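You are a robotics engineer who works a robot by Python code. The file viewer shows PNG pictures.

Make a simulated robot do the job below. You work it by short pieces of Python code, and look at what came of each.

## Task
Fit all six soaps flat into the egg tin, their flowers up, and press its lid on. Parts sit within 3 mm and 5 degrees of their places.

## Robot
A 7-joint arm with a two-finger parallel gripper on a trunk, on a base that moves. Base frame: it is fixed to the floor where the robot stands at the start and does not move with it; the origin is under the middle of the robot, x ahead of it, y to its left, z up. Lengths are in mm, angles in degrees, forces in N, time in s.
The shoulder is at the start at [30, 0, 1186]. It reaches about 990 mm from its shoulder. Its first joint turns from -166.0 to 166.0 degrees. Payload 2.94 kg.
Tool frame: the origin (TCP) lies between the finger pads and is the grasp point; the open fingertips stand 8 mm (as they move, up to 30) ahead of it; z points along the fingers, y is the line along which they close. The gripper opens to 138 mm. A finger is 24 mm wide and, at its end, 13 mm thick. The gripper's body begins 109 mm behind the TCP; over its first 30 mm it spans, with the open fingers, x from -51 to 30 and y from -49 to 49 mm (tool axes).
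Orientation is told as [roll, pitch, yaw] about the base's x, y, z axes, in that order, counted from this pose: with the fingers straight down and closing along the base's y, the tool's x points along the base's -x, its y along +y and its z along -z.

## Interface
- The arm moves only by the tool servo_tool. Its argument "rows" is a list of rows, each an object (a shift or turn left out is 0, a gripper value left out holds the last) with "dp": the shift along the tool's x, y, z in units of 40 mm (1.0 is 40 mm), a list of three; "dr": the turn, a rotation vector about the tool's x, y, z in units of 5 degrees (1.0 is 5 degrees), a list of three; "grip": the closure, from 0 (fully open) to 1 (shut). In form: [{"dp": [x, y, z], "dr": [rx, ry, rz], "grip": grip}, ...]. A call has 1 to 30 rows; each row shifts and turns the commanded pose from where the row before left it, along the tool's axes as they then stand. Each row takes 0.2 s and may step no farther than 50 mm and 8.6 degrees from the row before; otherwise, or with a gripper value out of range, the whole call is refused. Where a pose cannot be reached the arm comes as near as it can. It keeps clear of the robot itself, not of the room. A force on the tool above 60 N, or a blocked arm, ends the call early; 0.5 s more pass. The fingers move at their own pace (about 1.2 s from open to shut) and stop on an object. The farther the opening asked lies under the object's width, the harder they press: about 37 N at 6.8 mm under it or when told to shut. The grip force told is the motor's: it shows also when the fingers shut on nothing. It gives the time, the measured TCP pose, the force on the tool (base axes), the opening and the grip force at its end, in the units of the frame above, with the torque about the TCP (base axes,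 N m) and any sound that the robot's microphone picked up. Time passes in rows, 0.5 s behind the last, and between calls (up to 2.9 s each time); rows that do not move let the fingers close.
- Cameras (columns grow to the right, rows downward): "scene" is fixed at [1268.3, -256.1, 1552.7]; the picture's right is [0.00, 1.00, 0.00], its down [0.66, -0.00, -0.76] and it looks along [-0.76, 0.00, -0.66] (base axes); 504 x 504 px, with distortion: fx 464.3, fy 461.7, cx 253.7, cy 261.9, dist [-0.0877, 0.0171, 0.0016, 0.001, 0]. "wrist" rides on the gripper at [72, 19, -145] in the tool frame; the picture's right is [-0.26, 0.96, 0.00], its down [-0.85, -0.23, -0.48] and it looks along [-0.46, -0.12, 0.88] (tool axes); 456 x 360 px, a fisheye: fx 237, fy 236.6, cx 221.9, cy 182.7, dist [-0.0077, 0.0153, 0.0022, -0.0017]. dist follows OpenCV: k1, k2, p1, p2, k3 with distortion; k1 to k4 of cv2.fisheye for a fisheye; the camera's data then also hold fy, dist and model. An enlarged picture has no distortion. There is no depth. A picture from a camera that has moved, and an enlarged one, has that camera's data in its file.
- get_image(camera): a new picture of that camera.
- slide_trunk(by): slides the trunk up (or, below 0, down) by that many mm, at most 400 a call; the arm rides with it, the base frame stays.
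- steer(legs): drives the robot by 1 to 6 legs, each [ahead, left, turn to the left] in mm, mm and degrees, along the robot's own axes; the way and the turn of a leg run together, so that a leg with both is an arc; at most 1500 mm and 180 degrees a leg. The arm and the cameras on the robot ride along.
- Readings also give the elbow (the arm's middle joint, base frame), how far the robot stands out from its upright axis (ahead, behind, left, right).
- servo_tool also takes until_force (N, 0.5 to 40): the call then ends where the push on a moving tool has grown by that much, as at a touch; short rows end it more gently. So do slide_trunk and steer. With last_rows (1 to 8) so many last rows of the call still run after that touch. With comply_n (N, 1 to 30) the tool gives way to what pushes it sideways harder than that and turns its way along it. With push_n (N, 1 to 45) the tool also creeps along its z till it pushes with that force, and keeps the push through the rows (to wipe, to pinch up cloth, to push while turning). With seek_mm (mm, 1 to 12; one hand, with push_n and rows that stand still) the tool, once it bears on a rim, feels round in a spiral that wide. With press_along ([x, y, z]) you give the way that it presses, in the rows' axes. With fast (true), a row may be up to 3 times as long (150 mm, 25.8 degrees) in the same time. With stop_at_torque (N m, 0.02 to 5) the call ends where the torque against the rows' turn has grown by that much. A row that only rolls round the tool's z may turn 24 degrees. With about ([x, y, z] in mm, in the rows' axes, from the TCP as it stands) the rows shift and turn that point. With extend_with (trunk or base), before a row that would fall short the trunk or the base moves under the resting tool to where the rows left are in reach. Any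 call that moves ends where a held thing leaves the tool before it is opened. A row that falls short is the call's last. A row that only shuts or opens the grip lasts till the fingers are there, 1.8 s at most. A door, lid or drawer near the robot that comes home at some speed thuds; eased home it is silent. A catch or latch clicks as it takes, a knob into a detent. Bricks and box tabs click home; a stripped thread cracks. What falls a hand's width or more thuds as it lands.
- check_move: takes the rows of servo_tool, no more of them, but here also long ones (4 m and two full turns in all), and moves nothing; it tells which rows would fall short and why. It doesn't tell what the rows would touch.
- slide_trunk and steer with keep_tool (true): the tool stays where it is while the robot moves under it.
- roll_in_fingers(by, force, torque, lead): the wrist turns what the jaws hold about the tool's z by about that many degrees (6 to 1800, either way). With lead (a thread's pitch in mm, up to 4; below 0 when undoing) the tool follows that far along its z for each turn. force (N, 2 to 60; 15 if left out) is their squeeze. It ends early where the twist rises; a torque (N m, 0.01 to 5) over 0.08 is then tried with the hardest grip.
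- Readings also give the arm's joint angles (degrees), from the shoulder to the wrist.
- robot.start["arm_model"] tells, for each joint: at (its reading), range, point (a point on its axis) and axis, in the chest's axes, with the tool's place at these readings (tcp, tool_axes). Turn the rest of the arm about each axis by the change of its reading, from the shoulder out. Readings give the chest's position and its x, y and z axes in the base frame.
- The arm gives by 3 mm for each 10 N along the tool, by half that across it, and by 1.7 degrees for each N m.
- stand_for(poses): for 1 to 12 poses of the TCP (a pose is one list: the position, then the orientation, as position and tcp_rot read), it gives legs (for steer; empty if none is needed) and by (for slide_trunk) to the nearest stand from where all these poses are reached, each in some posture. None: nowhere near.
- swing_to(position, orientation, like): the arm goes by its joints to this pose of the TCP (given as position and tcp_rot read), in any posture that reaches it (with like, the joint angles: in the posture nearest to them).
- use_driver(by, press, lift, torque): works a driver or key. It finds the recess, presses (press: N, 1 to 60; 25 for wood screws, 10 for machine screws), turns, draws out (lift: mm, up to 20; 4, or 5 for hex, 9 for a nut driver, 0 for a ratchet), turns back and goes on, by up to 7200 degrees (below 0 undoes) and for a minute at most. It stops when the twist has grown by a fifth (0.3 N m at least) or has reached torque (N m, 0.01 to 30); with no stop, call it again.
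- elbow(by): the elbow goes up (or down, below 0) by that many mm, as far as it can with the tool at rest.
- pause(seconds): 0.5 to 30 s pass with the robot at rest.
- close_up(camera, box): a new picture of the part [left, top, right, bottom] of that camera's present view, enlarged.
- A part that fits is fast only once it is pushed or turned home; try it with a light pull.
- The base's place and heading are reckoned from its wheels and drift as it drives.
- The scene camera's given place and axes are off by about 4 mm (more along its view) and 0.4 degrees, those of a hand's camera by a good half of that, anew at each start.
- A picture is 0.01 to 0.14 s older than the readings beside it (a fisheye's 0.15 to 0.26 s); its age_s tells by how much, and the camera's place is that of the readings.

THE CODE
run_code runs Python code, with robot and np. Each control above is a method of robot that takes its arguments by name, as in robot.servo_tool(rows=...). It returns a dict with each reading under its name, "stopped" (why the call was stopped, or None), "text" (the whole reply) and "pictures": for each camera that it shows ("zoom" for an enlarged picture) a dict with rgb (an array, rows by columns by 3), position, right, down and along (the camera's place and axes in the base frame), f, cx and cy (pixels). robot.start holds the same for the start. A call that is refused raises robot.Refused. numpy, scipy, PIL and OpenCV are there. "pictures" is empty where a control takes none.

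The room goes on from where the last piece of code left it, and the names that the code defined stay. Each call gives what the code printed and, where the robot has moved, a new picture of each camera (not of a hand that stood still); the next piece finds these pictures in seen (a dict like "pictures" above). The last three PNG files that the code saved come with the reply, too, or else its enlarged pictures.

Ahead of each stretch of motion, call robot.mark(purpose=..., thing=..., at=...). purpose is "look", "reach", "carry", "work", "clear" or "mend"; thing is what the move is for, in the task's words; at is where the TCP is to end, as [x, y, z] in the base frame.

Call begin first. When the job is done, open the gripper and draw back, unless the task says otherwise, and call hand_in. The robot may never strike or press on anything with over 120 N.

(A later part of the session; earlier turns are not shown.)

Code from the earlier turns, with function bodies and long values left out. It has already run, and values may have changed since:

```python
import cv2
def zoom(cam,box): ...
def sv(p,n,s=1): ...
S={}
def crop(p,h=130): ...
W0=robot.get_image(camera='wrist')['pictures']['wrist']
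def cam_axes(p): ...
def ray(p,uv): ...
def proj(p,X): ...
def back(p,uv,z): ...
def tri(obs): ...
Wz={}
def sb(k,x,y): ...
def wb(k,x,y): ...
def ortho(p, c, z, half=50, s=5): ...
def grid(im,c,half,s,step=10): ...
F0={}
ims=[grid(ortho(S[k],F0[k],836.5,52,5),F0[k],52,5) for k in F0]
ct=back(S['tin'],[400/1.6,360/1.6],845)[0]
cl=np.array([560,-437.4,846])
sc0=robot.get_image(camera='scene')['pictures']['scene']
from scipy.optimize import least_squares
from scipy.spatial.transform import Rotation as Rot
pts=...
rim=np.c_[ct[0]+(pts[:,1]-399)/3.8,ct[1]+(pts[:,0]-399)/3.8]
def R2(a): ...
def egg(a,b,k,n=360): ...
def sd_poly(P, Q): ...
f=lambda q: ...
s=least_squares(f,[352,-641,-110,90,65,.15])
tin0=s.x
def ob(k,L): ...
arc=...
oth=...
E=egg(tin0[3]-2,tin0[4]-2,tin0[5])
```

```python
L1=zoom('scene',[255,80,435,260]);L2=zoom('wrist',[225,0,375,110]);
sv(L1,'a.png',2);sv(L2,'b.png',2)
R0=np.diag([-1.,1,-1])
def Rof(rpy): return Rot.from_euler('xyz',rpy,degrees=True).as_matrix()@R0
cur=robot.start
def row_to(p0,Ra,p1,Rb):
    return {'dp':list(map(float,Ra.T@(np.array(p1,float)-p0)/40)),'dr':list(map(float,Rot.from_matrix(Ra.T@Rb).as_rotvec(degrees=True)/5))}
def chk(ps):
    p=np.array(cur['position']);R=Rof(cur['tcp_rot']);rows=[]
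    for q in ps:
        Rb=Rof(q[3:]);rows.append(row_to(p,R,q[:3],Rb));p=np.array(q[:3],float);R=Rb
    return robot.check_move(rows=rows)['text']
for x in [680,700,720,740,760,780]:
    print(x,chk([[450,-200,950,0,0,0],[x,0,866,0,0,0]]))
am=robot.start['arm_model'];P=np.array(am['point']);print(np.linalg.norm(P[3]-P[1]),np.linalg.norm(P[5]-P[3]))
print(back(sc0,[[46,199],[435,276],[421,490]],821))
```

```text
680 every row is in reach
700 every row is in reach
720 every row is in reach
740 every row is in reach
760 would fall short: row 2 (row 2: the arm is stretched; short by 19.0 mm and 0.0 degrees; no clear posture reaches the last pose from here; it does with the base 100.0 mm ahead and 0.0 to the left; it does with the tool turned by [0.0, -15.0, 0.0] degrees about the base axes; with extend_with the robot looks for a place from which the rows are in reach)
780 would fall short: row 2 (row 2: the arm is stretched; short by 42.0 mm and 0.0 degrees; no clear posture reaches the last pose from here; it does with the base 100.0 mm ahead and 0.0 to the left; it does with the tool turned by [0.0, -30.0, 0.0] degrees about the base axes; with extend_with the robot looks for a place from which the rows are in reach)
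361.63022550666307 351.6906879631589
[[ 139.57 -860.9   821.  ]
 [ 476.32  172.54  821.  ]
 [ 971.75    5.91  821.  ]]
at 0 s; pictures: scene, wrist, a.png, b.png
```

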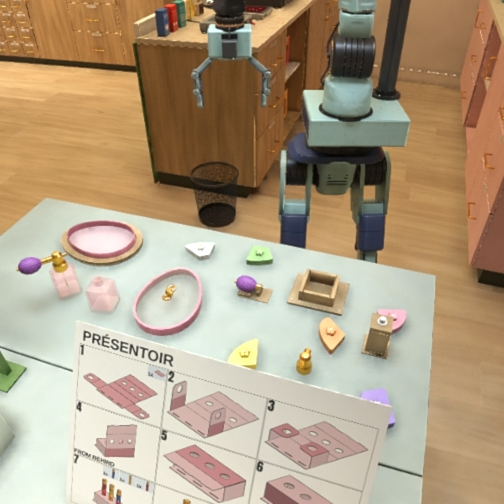

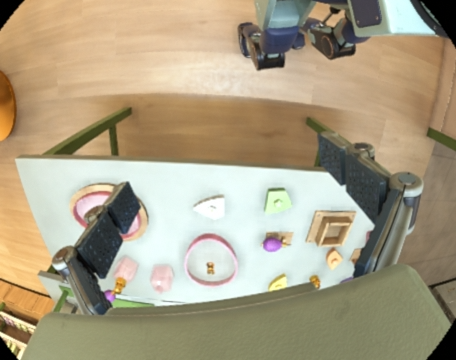

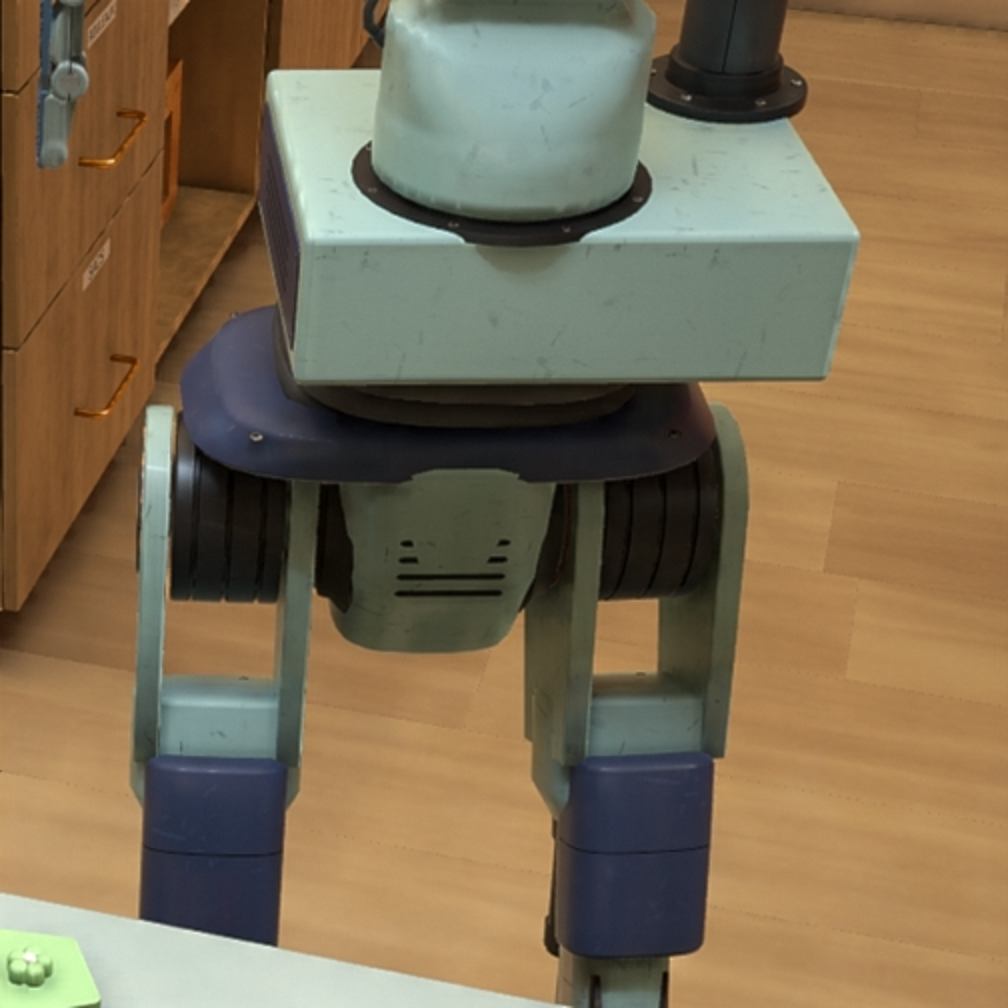

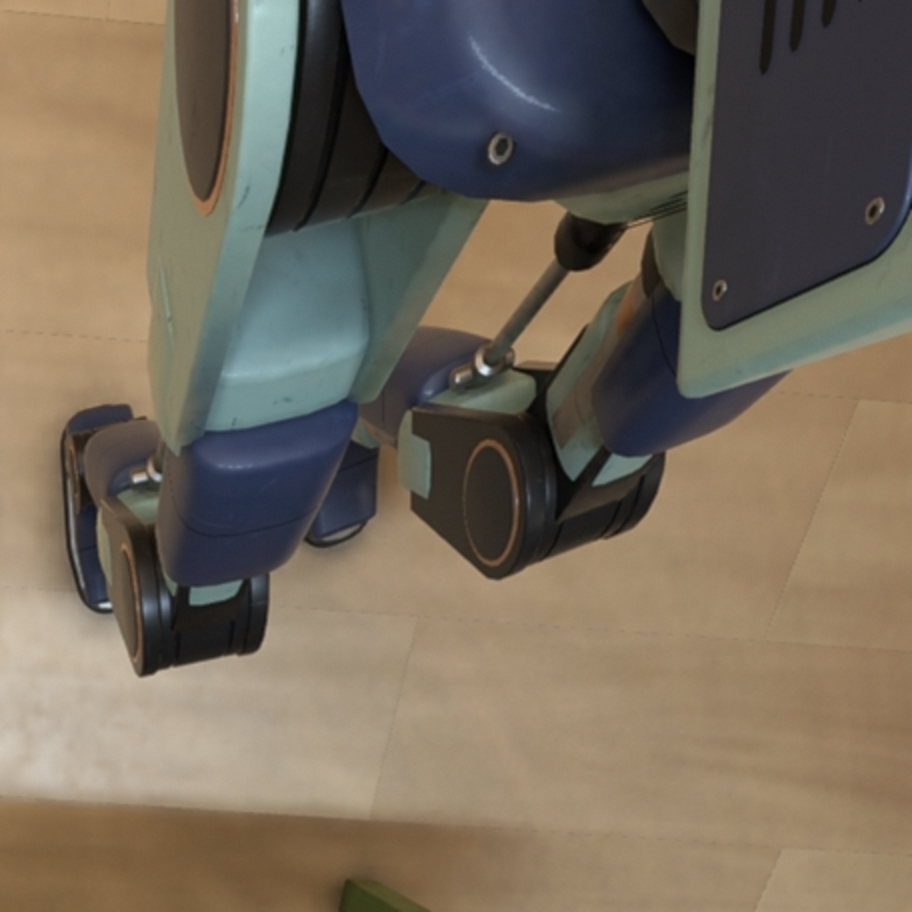

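```python
for n,a,b in [('box',(297,380),(690,395)),('screw',(256,437),(500,148)),('thigh top',(150,760),(192,445)),('thigh bot L',(565,950),(615,450))]:
    print(n,tri([(L1,np.array(a)/2),(L2,np.array(b)/2)]))
print('feet of table',back(W0,np.array([[325,275],[770,300],[110,388],[820,325]])/2.5,20))
e=np.array([476.32-139.57,172.54+860.9]);e/=np.linalg.norm(e);nrm=np.array([e[1],-e[0]]);d0=nrm@[476.32,172.54];print(e,nrm,d0,np.degrees(np.arctan2(nrm[1],nrm[0])))
for b in [(140,-170),(150,-180),(160,-170),(170,-180)]:
    sh=np.array(b)+30*nrm
    print(b,d0-nrm@b,{k:(round(np.linalg.norm(v[:2]-sh)),round(np.degrees(np.arctan2(*(v[:2]-sh)[::-1])))) for k,v in {**F0,'tin':tin0,'lid':cl}.items()})
sv(zoom('wrist',[0,90,200,320]),'a.png',2);sv(zoom('wrist',[250,90,456,300]),'b.png',2)
sv(zoom('scene',[0,290,214,504]),'c.png',2)
```

```text
box (array([ 98.17, -99.52, 965.6 ]), [1.78, 1.78])
screw (array([  22.21, -110.07,  892.91]), [0.73, 0.73])
thigh top (array([  45.45, -162.59,  693.86]), [0.67, 0.67])
thigh bot L (array([102.48,  91.03, 596.45]), [2.8, 2.8])
feet of table [[  181.36  -831.      20.  ]
 [  498.67   104.41    20.  ]
 [  222.92 -1591.16    20.  ]
 [  582.71   220.03    20.  ]]
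[0.31 0.95] [ 0.95 -0.31] 399.4264657670728 -18.048378585547738
(140, -170) 213.64574320989007 {'white': (302, -42), 'green': (252, -14), 'orange': (499, 9), 'pink': (502, 25), 'yellow': (554, -10), 'purple': (676, 12), 'tin': (497, -69), 'lid': (469, -33)}
(150, -180) 201.03959143480535 {'white': (288, -42), 'green': (240, -12), 'orange': (491, 10), 'pink': (497, 26), 'yellow': (543, -9), 'purple': (668, 13), 'tin': (484, -69), 'lid': (455, -33)}
(160, -170) 194.62983813038497 {'white': (288, -45), 'green': (233, -15), 'orange': (479, 9), 'pink': (484, 26), 'yellow': (534, -10), 'purple': (657, 12), 'tin': (490, -71), 'lid': (452, -35)}
(170, -180) 182.0236863553002 {'white': (273, -45), 'green': (221, -13), 'orange': (471, 11), 'pink': (479, 28), 'yellow': (523, -9), 'purple': (649, 13), 'tin': (477, -72), 'lid': (438, -34)}
at 0 s; pictures: a.png, b.png, c.png
```

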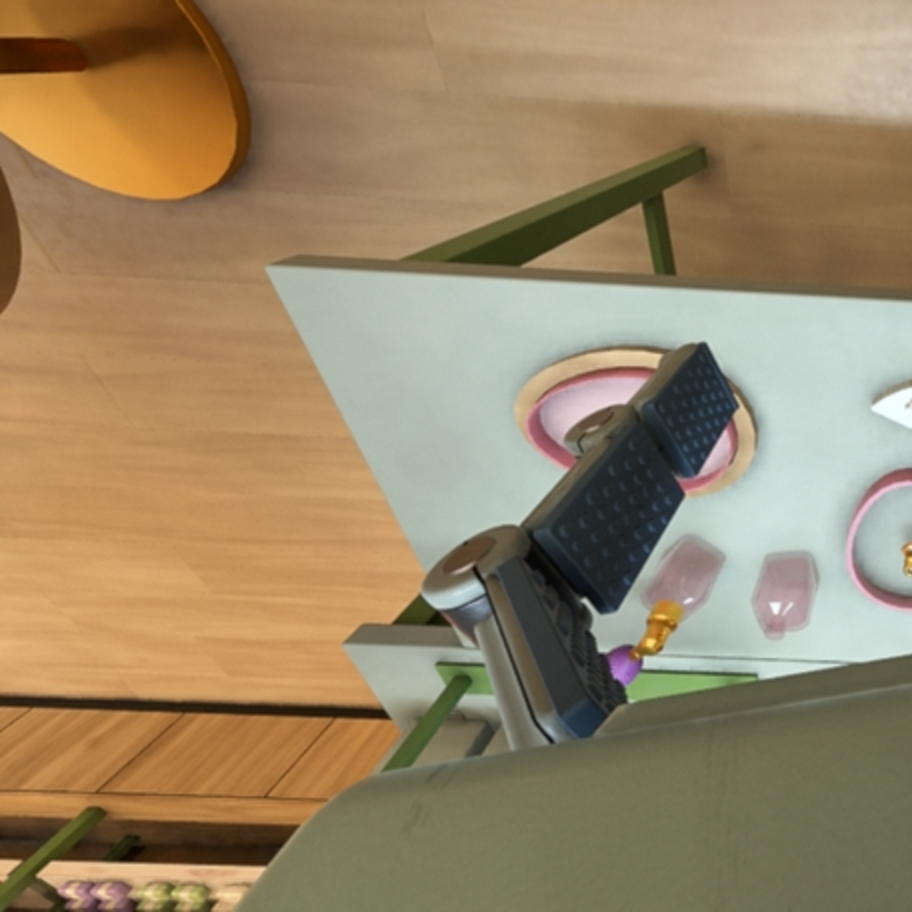

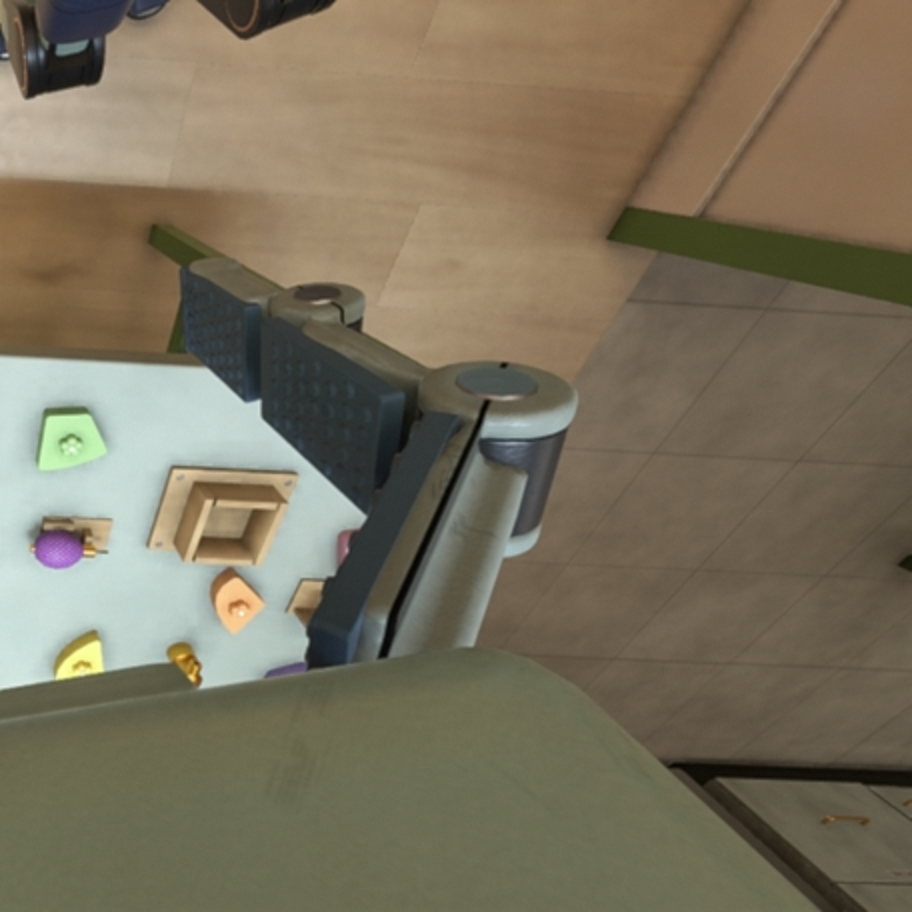

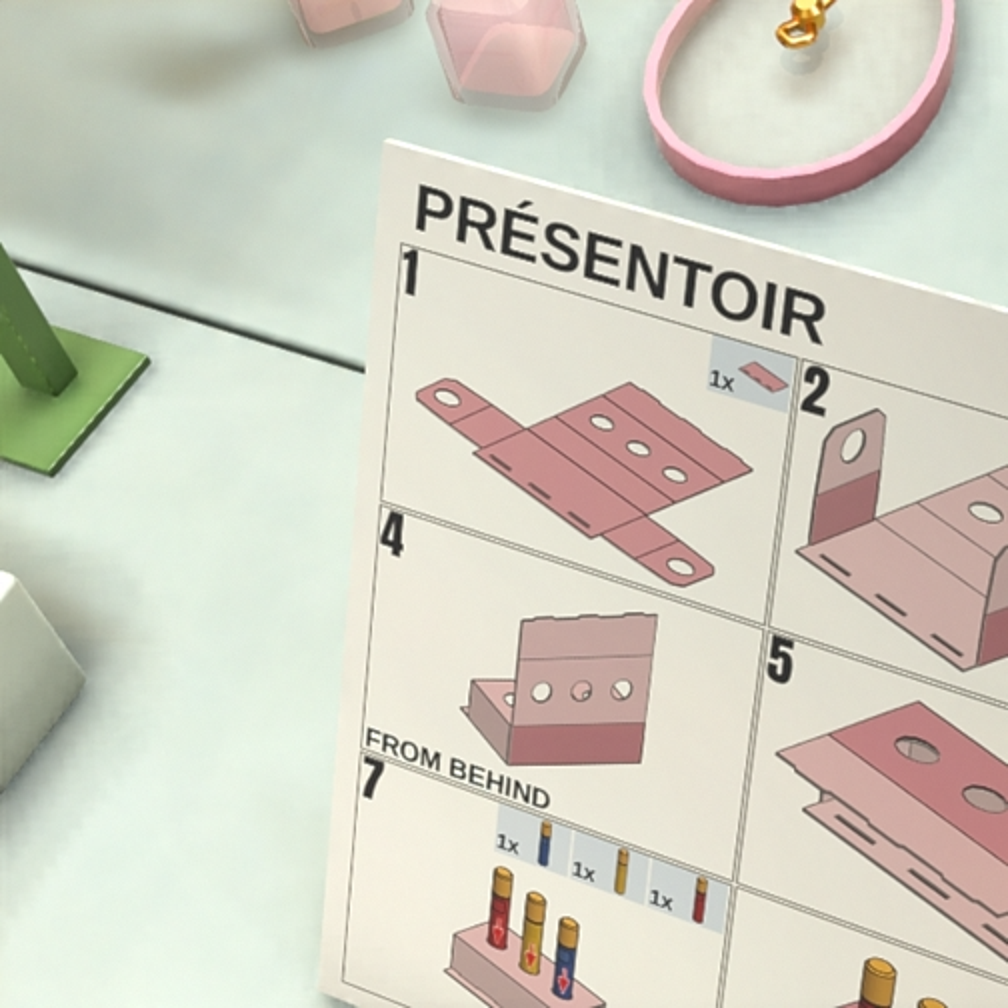

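```python
pz=zoom('scene',[0,290,214,504])
B=back(pz,[160,497],821)[0];d=ray(pz,[194,70])[0];t=(e@(B[:2]-pz['position'][:2]))/(e@d[:2]);T=pz['position']+t*d
print(B,T,back(sc0,[391,406],T[2]),nrm@T[:2]-d0,nrm@F0['purple'][:2]-d0)
def show(r):
    global cur
    cur=r
    print({k:r[k] for k in ['stopped','time','position','tcp_rot','force','wrist_torque','finger_gap','finger_force','joint angles','robot x, y, heading','chest position'] if k in r})
    ex=[l for l in r['text'].split('\n') if l.split(':')[0] not in robot.start]
    if ex: print(ex)
robot.mark(purpose='reach',thing='soaps',at=[210,-496,1121])
show(robot.steer(legs=[[135,-150,-18]]))
```

```text
[ 993.   -543.23  821.  ] [ 848.46 -496.13 1082.76] [[ 980.65  -97.67 1082.76]] 560.9951342251331 401.80632170940277
{'stopped': None, 'time': 2.1, 'position': [179.2, -519.0, 1121.0], 'tcp_rot': [0.1, -0.1, -18.2], 'force': [0.6, -0.1, 0.8], 'wrist_torque': [0.0, -0.01, -0.02], 'finger_gap': 137.9, 'finger_force': 0.1, 'joint angles': [6.1, -3.0, -56.6, 123.3, -2.9, 58.4, -61.0], 'robot x, y, heading': [106.5, -173.2, -18.0], 'chest position': [104.6, -173.6, 1186.7]}
at 2 s; pictures: scene, wrist, 036_zoom.png
```

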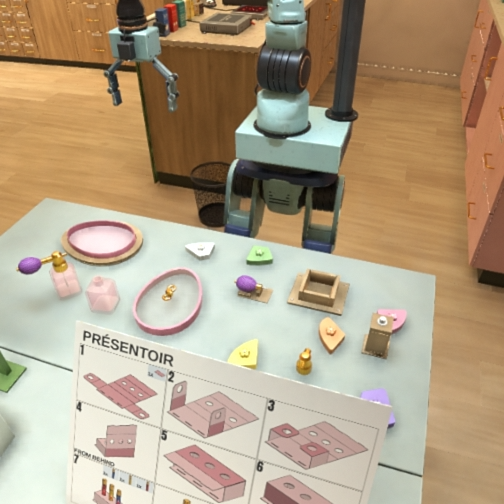

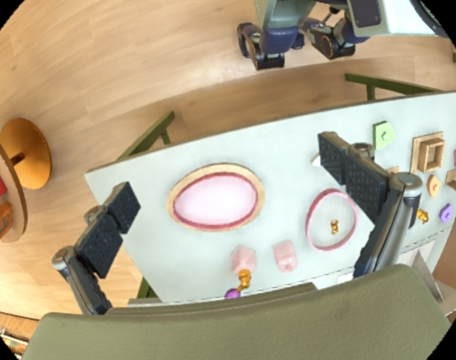

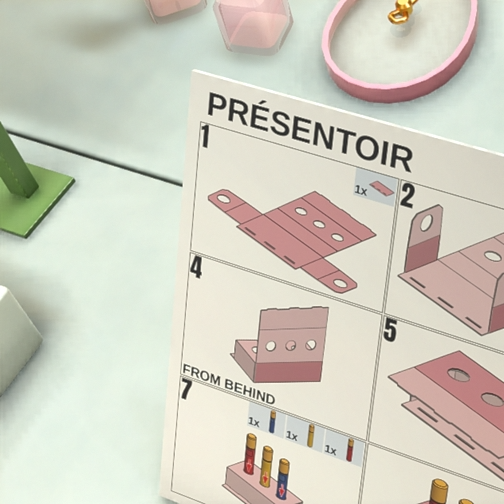

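```python
def wzoom(X,size,minw=76):
    w=WI; X=np.array(X,float)
    pts=X+np.array([[np.cos(a),np.sin(a),0] for a in np.arange(12)*np.pi/6])*size/2
    uv=proj(w,pts);lo=uv.min(0);hi=uv.max(0);c=(lo+hi)/2;h=max((hi-lo).max(),minw)/2
    box=[max(0,c[0]-h),max(0,c[1]-h),min(456,c[0]+h),min(360,c[1]+h)]
    z=zoom('wrist',box);z['tcp']=np.array(cur['position']);z['rot']=np.array(cur['tcp_rot']);return z
WI=seen['wrist']
V1={'full':WI}
V1['tin']=wzoom([349,-642,840],230);V1['lid']=wzoom([560,-437,840],200)
for k in ['green','orange','purple']: V1[k]=wzoom(F0[k],90,30)
sv(V1['tin'],'a.png',2.5);sv(np.vstack([np.hstack([V1['lid']['rgb'],V1['green']['rgb']]),np.hstack([V1['orange']['rgb'],V1['purple']['rgb']])]),'b.png',1.5)
for x in [810,820,830,840]:
    print(x,chk([[450,-300,980,0,0,0],[x,-39,950,0,0,0],[x,-39,866,0,0,0]]))
```

```text
810 every row is in reach
820 every row is in reach
830 every row is in reach
840 would fall short: row 2, 3 (row 2: the arm is stretched; short by 7.0 mm and 0.0 degrees; no clear posture reaches the last pose from here; it does with the base 100.0 mm ahead and 0.0 to the left; it does with the tool turned by [0.0, -15.0, 0.0] degrees about the base axes; with extend_with the robot looks for a place from which the rows are in reach)
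at 2 s; pictures: scene, wrist, a.png, b.png
```

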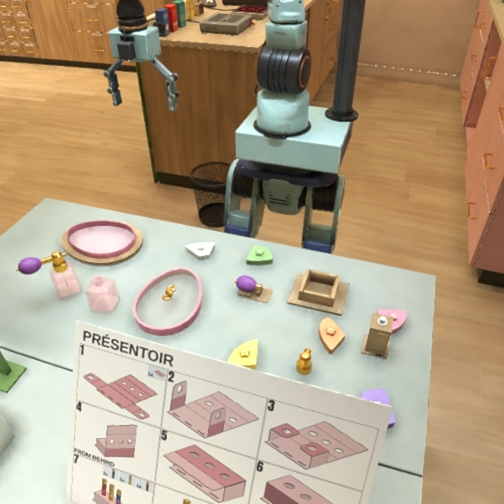

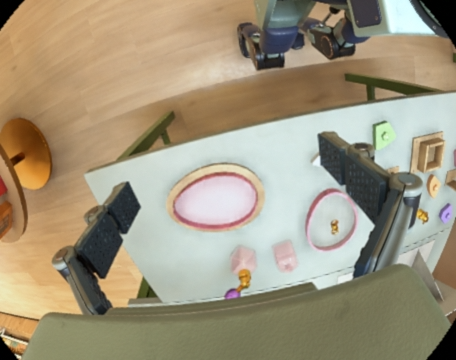

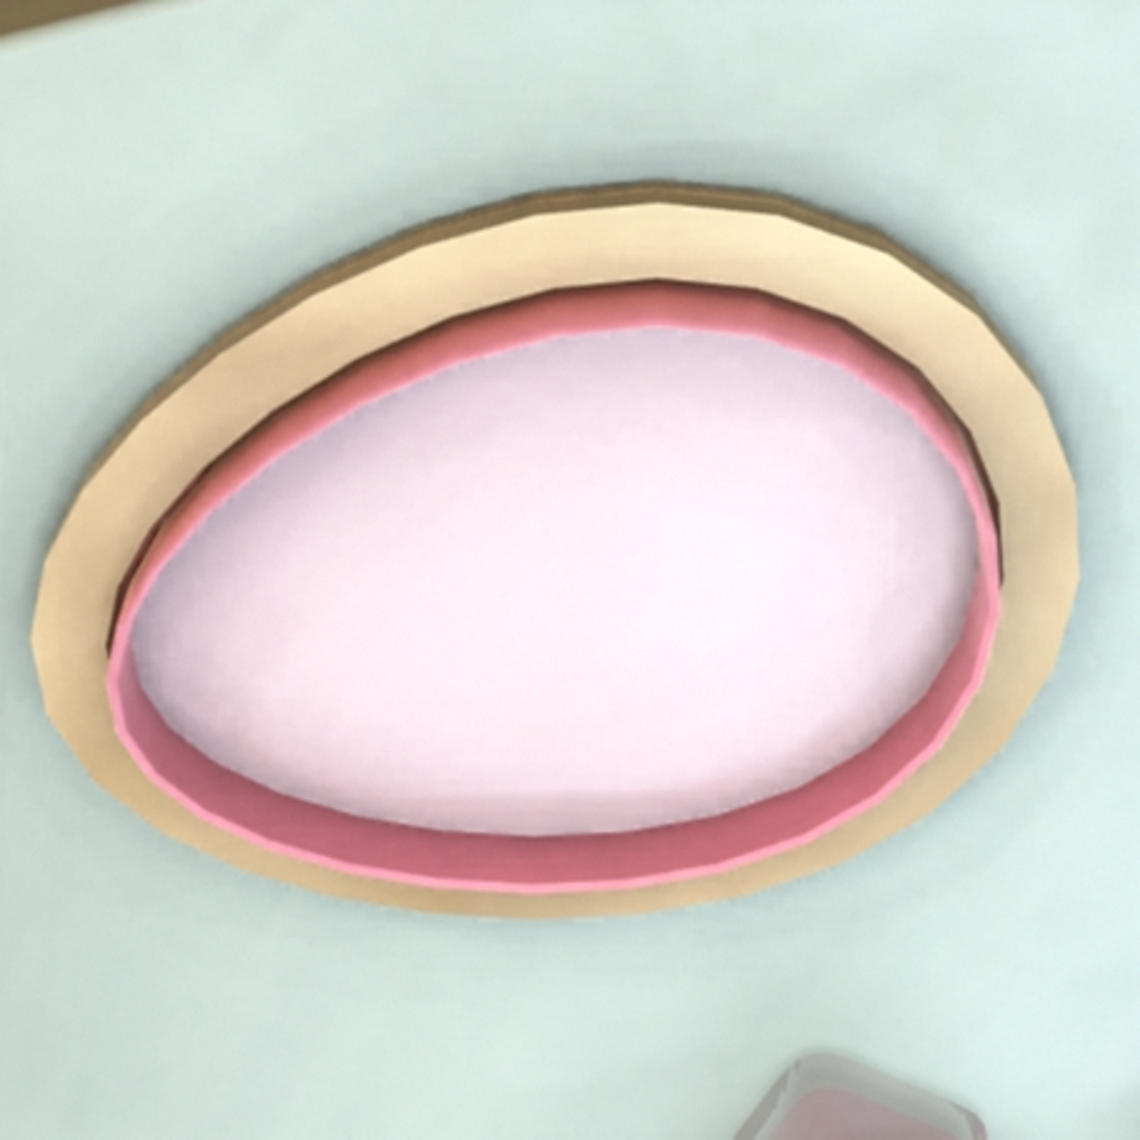

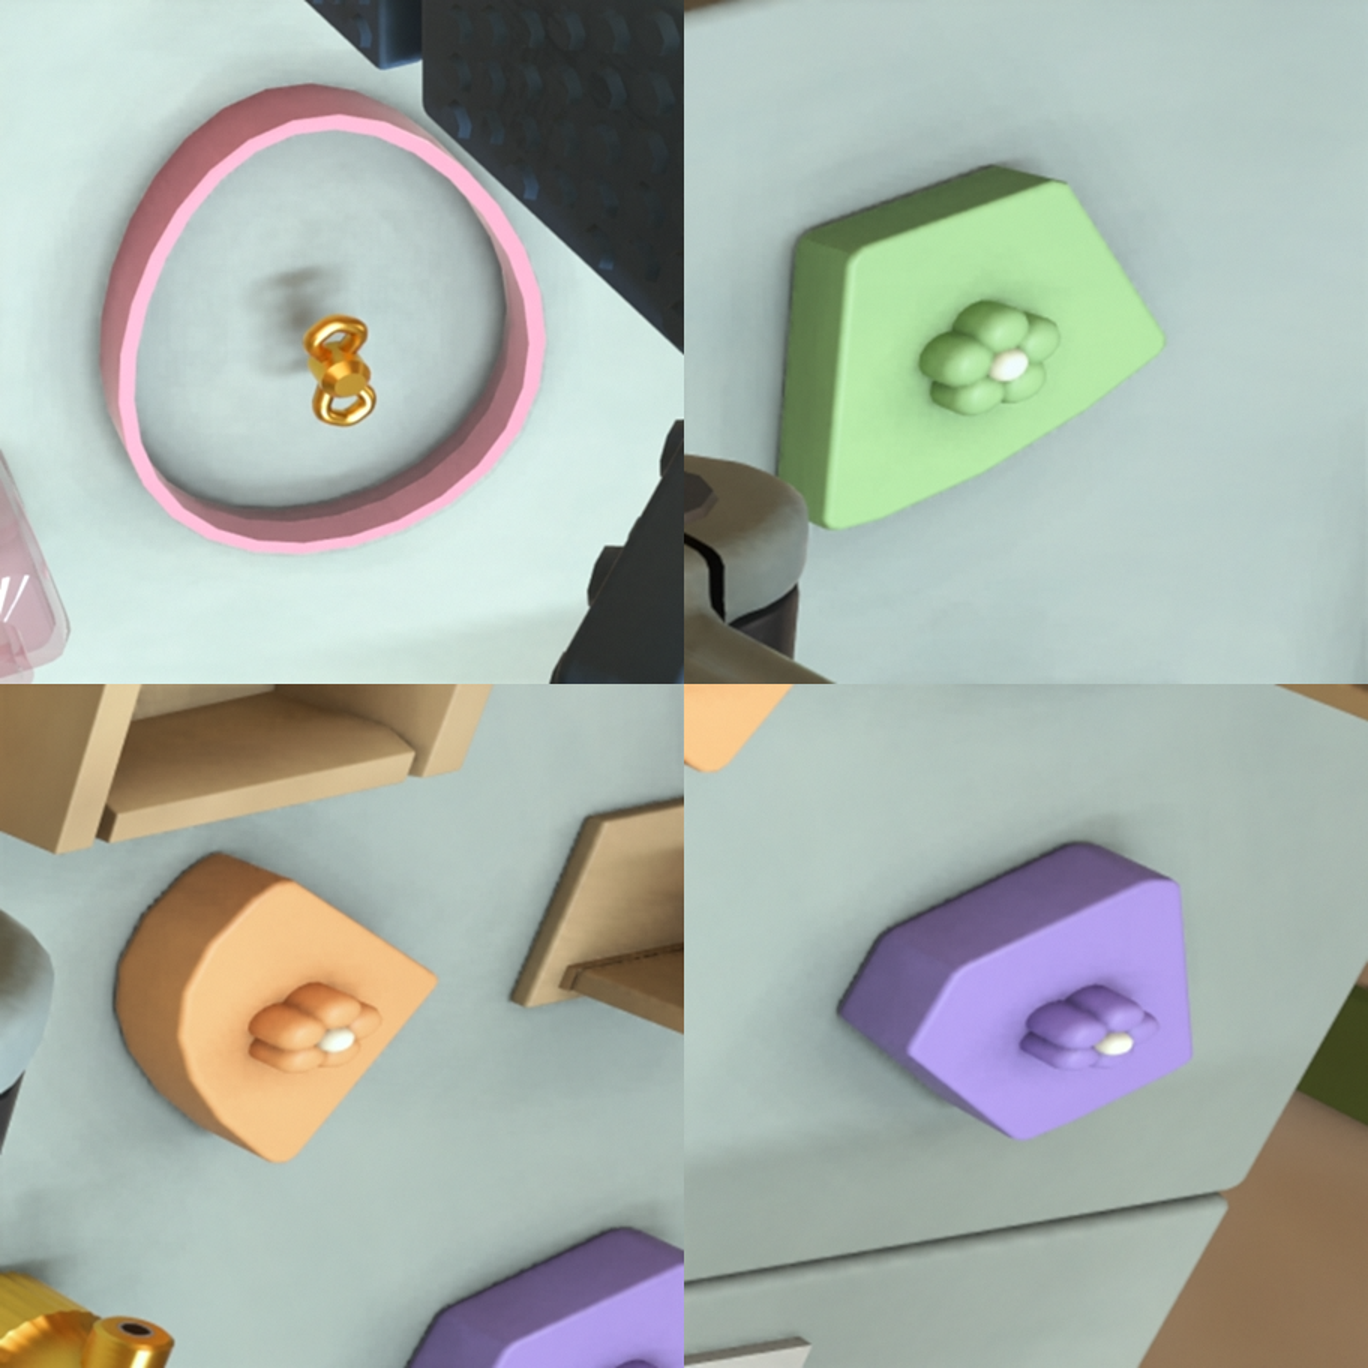

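```python
o1={'lid':(346/1.5,381/1.5),'green':((1010-684)/1.5,366/1.5),'orange':(337/1.5,(1041-684)/1.5),'purple':((1114-684)/1.5,(1043-684)/1.5)}
print(tri([(V1['lid'],o1['lid']),(S['lid'],[1219/1.6-504,319/1.6])]))
print(tri([(V1['green'],o1['green']),sb('green',788,211)]))
print(tri([(V1['orange'],o1['orange']),sb('orange',1297,203)]))
print(tri([(V1['purple'],o1['purple']),sb('purple',1308,742)]))
for k in o1: print(k,back(V1[k],o1[k],858.5 if k=='lid' else 846.5))
ims=[grid(ortho(V1[k],F0[k],836.5,60,4.4),F0[k],60,4.4) for k in ['green','orange','purple']]
sv(np.hstack(ims),'a.png')
```

```text
(array([ 562.09, -436.52,  859.77]), [1.01, 1.01])
(array([ 413.87, -239.16,  846.99]), [0.29, 0.29])
(array([ 663.3 , -100.55,  849.5 ]), [0.47, 0.47])
(array([832.7 , -40.11, 850.82]), [0.46, 0.46])
lid [[ 563.73 -437.38  858.5 ]]
green [[ 414.2  -238.56  846.5 ]]
orange [[667.35 -97.24 846.5 ]]
purple [[840.34 -34.94 846.5 ]]
at 2 s; pictures: a.png
```

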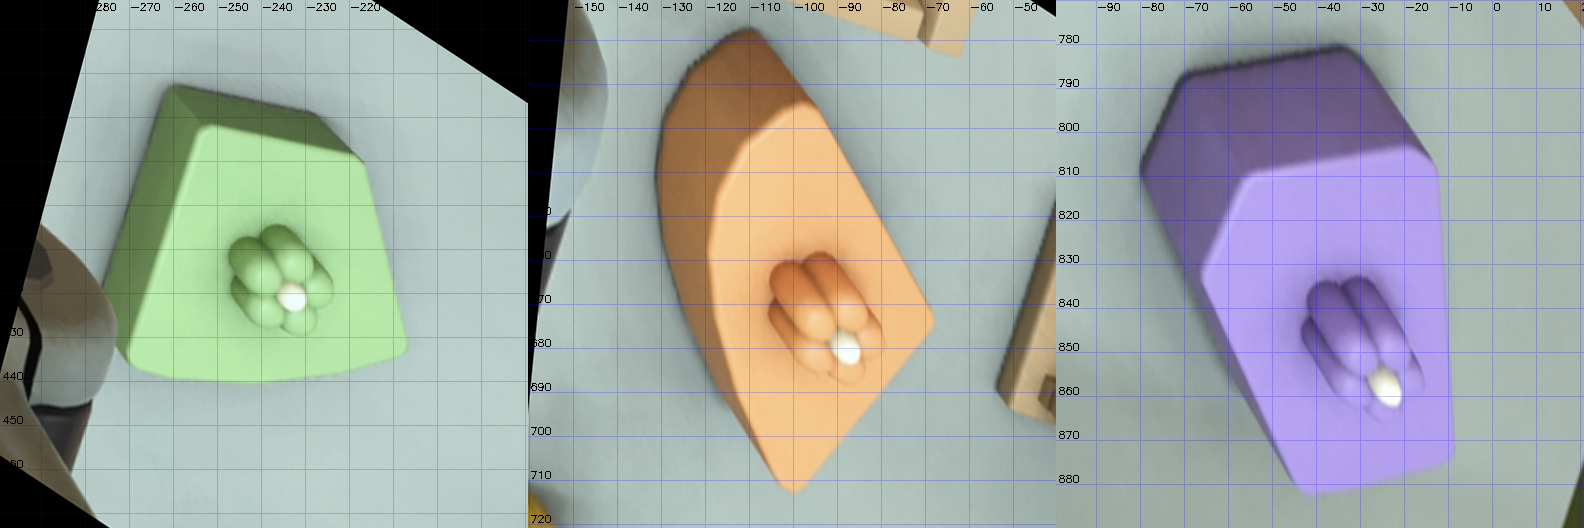

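```python
robot.mark(purpose='reach',thing='soaps',at=[219,-511,1121])
show(robot.steer(legs=[[35,20,0]]))
WI=robot.get_image(camera='wrist')['pictures']['wrist']
V2={'full':WI}
V2['tin']=wzoom([349,-642,840],230);V2['lid']=wzoom([560,-437,840],200)
for k in ['green','orange','purple']: V2[k]=wzoom(F0[k],100,40)
from scipy.interpolate import PchipInterpolator
def plan(wps,grip=None,v=40,w=7.5,blend=40,start=None,acc=14):
    """wps: [x,y,z,yaw] or [x,y,z,roll,pitch,yaw]; rounded corners, smooth start and stop"""
    st=np.r_[cur['position'],cur['tcp_rot']] if start is None else np.array(start,float)
    Q=[st]+[np.array(q if len(q)==6 else [q[0],q[1],q[2],0,0,q[3]],float) for q in wps]
    Q[0][5]+=360*np.round((Q[1][5]-Q[0][5])/360)
    D=[Q[0]]
    for i in range(1,len(Q)-1):
        a,b,c=Q[i-1:i+2];la=np.linalg.norm((b-a)[:3]);lc=np.linalg.norm((c-b)[:3])
        p=b+(a-b)*min(.5,blend/max(la,1e-6));q=b+(c-b)*min(.5,blend/max(lc,1e-6))
        D+=[(1-t)**2*p+2*t*(1-t)*b+t*t*q for t in np.linspace(0,1,15)]
    D=np.array(D+[Q[-1]]);dd=np.diff(D,axis=0)
    s=np.r_[0,np.cumsum(np.maximum(np.linalg.norm(dd[:,:3],axis=1),np.linalg.norm(dd[:,3:],axis=1)*v/w)+1e-9)]
    n=1
    while True:
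        pr=np.minimum(v,acc*np.minimum(np.arange(n)+.7,np.arange(n)[::-1]+.7))
        if pr.sum()>=s[-1]: break
        n+=1
    ss=np.cumsum(pr)/pr.sum()*s[-1]
    T=np.array([np.interp(ss,s,D[:,j]) for j in range(6)]).T
    rows=[];p=Q[0][:3];R=Rof(Q[0][3:])
    for q in T:
        Rb=Rof(q[3:]);r=row_to(p,R,q[:3],Rb);p=q[:3];R=Rb
        if grip is not None: r['grip']=float(grip)
        rows.append(r)
    return rows
def go(wps,grip=None,v=40,w=7.5,blend=40,start=None,acc=14,check=True,**kw):
    rows=plan(wps,grip,v,w,blend,start,acc);assert len(rows)<=30,len(rows)
    if check:
        t=robot.check_move(rows=rows)['text'];assert t.startswith('every'),t
    r=robot.servo_tool(rows=rows,**kw);show(r);return r
print(chk([[600,-190,990,0,0,0],[831,-40,930,0,0,0],[845,-40,866,0,0,0]]))
# purple's turn into the tin: its 38 mm edge lies along green's inner edge
a_w=np.degrees(np.arctan2(-22+60,793-799));a_t=np.degrees(np.arctan2(-2+16,-29.7-4.2))
print('purple turn',a_t-108.4-a_w)
```

```text
{'stopped': None, 'time': 3.2, 'position': [218.6, -510.7, 1120.8], 'tcp_rot': [0.1, -0.1, -18.2], 'force': [0.1, 0.1, 0.8], 'wrist_torque': [0.02, 0.0, -0.02], 'finger_gap': 137.9, 'finger_force': 0.1, 'joint angles': [6.1, -3.0, -56.5, 123.3, -2.9, 58.4, -61.0], 'robot x, y, heading': [145.3, -166.4, -18.4], 'chest position': [144.6, -164.2, 1185.8]}
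every row is in reach
purple turn -49.81224117338368
at 3 s; pictures: scene, wrist, 053_zoom.png, 054_zoom.png, 055_zoom.png
```

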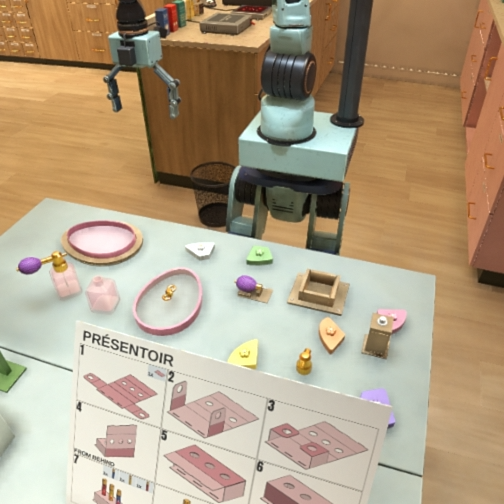

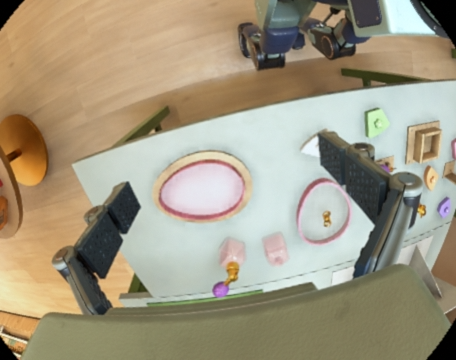

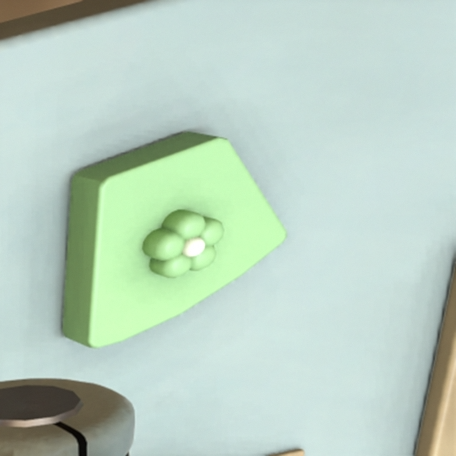

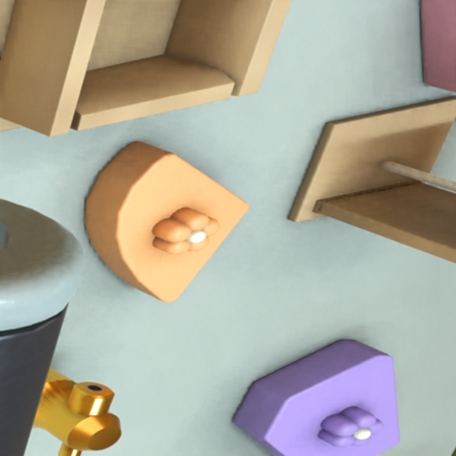

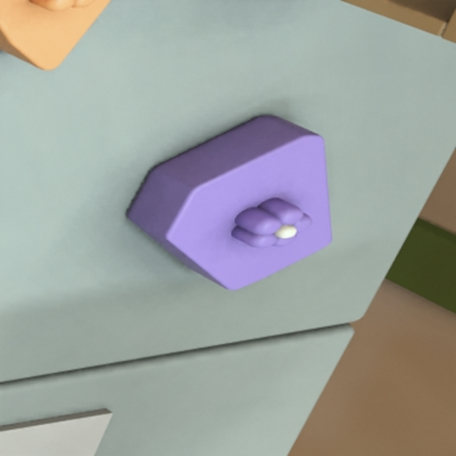

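```python
robot.mark(purpose='reach',thing='purple soap',at=[590,-225,1005])
r=go([[590,-225,1005,-7]],grip=0.72)
WI=robot.get_image(camera='wrist')['pictures']['wrist']
V3={'full':WI}
for k in ['yellow','orange','pink','purple']: V3[k]=wzoom(F0[k]-[0,0,10],115)
V3['lid']=wzoom([560,-437,840],200)
sv(np.vstack([np.hstack([V3[k]['rgb'] for k in ['yellow','orange']]),np.hstack([V3[k]['rgb'] for k in ['pink','purple']])]),'a.png',1.5)
uv=proj(sc0,cur['position'])[0];G3=zoom('scene',[uv[0]-42,uv[1]-42,uv[0]+42,uv[1]+42]);sv(G3,'b.png',2)
V3['fing']=wzoom(np.array(cur['position'])-[0,0,20],90);sv(V3['fing'],'c.png',2)
```

```text
{'stopped': None, 'time': 6.7, 'position': [589.6, -225.4, 1003.9], 'tcp_rot': [0.0, 0.2, -7.1], 'force': [0.3, 0.1, 0.2], 'wrist_torque': [0.0, 0.01, 0.0], 'finger_gap': 38.7, 'finger_force': 0.1, 'joint angles': [-23.9, 21.3, -14.7, 117.0, 8.0, 42.7, -6.8], 'robot x, y, heading': [145.5, -166.3, -18.4], 'chest position': [144.2, -164.2, 1185.8]}
["joints allow a turn about the tool's z of: [230.0, -230.0]"]
at 7 s; pictures: scene, wrist, a.png, b.png, c.png
```

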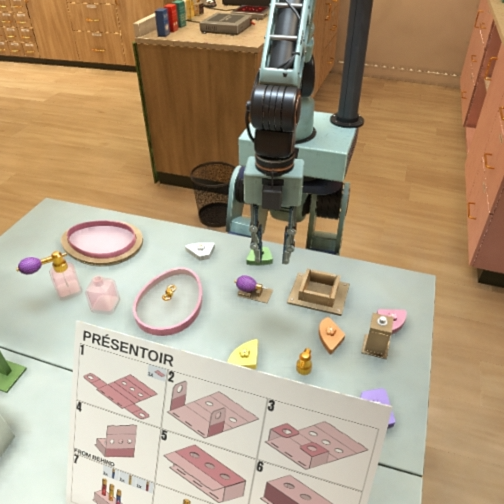

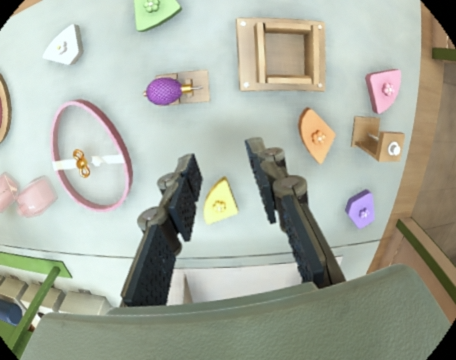

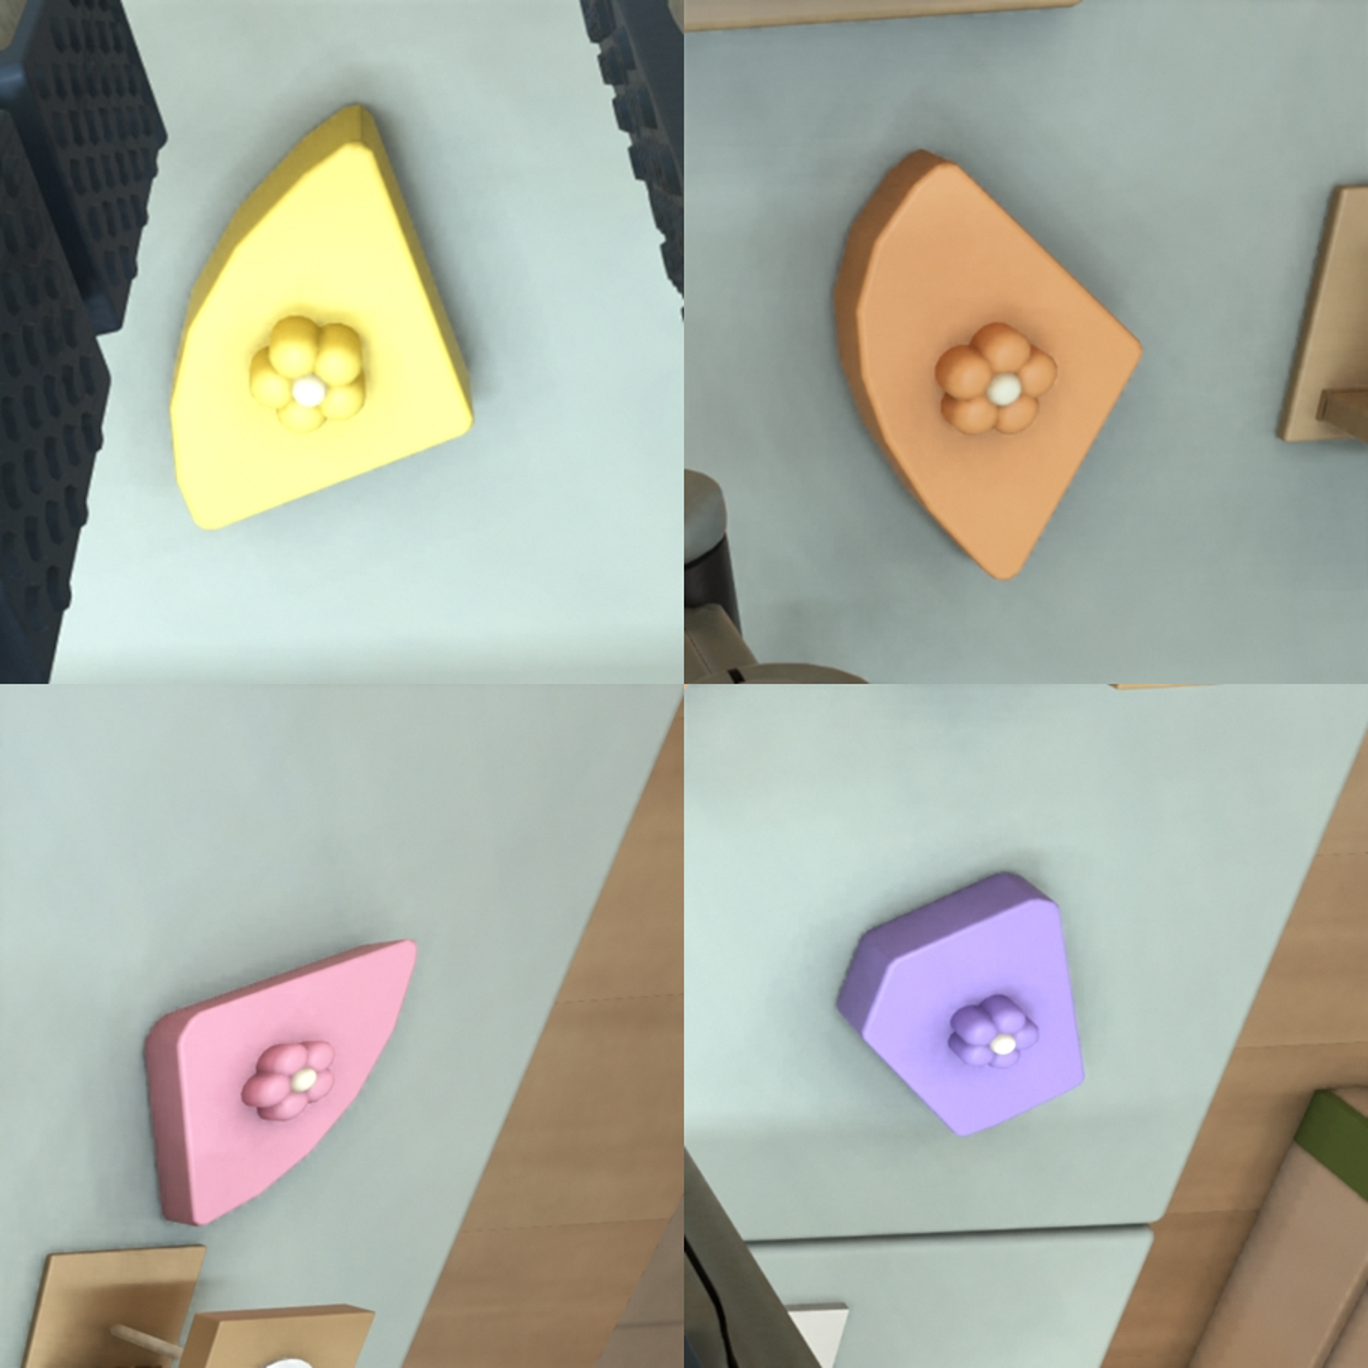

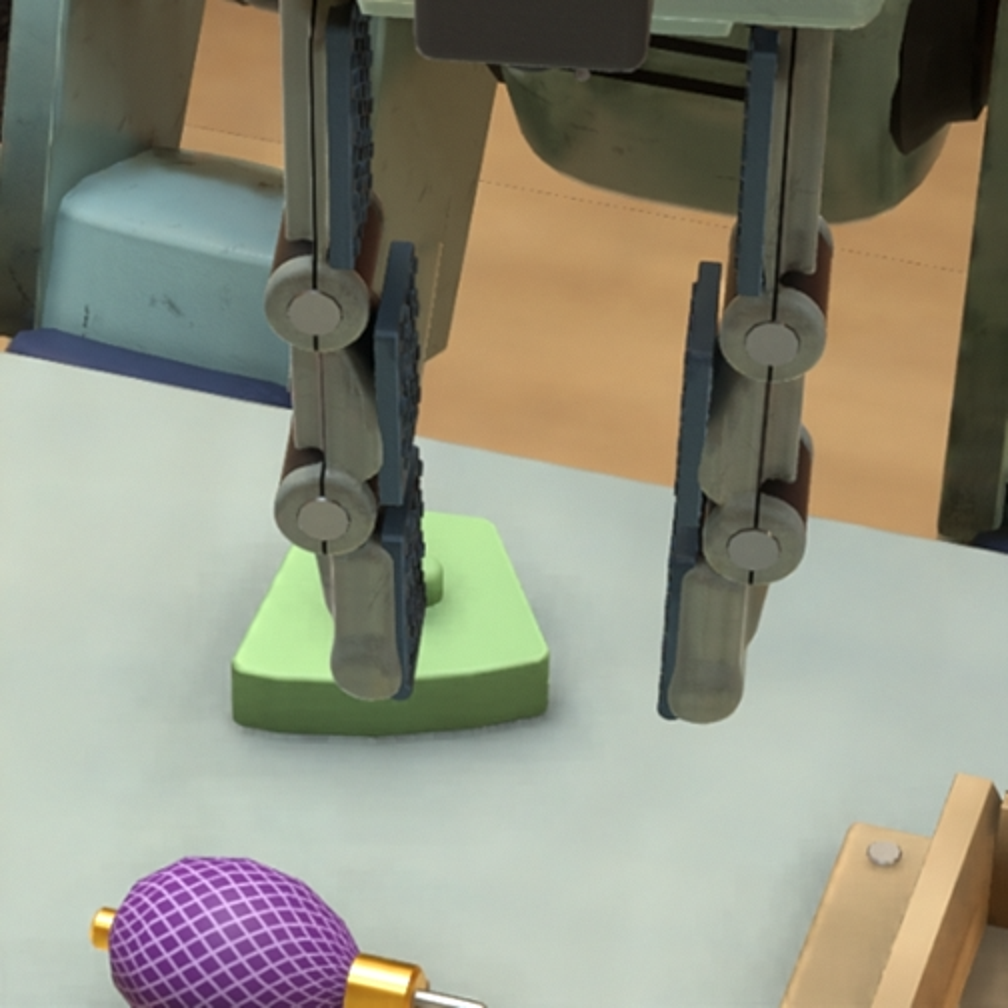

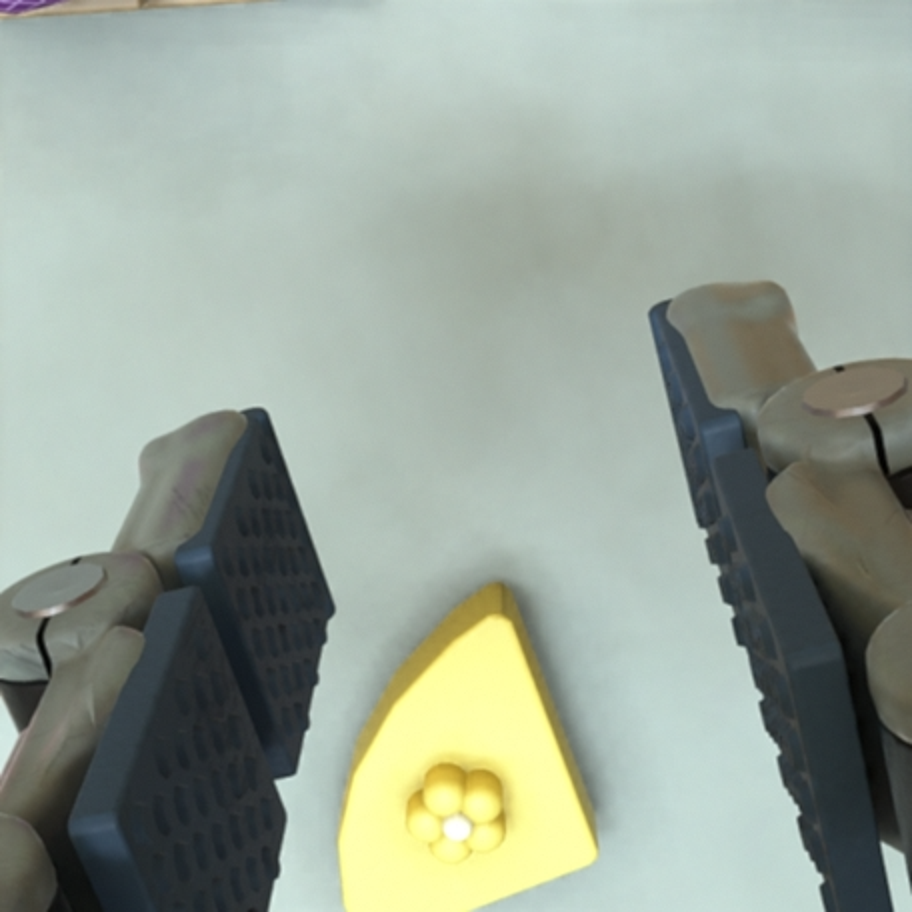

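```python
for k in ['white','green']: V3[k]=wzoom(F0[k]-[0,0,10],100,60)
V3['knob']=wzoom([561,-437,850],70,50)
sv(np.hstack([V3[k]['rgb'][:360] for k in ['white','green','knob']]),'a.png')
def tot(X,r=None):
    r=r or cur; return (np.array(X)-r['position'])@Rof(r['tcp_rot'])
X,er=tri([(V3['fing'],[333/2,612/2]),(G3,[411/2,694/2])]);print(tot(X),er)
for uv,y in [((266,409),-19.35),((335,610),-19.35),((649,310),19.35)]:
    o=tot(V3['fing']['position']);d=ray(V3['fing'],np.array(uv)/2)[0]@Rof(cur['tcp_rot']);print(o+d*(y-o[1])/d[1],o+d*(11-o[0])/d[0],o+d*(-11-o[0])/d[0])
for uv,y in [((405,698),-19.35),((665,718),19.35),((705,722),25)]:
    o=tot(G3['position']);d=ray(G3,np.array(uv)/2)[0]@Rof(cur['tcp_rot']);print(o+d*(-11-o[0])/d[0])
ims=[grid(ortho(V3[k],F0[k],838,52,5),F0[k],52,5) for k in F0]
sv(np.vstack([np.hstack(ims[:3]),np.hstack(ims[3:])]),'b.png')
```

```text
[-12.54 -15.57  29.55] [2.73, 2.73]
[  9.98 -19.35  35.8 ] [ 11.   -18.7   32.84] [-11.   -32.74  96.52]
[-15.23 -19.35  35.31] [ 11.    -7.43 -18.63] [-11.   -17.43  26.61]
[  99.61   19.35 -223.63] [11.   23.   32.81] [-11.    23.91  96.47]
[-11.   -14.03  32.52]
[-11.    27.79  32.38]
[-11.    34.19  32.55]
at 7 s; pictures: a.png, b.png
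```

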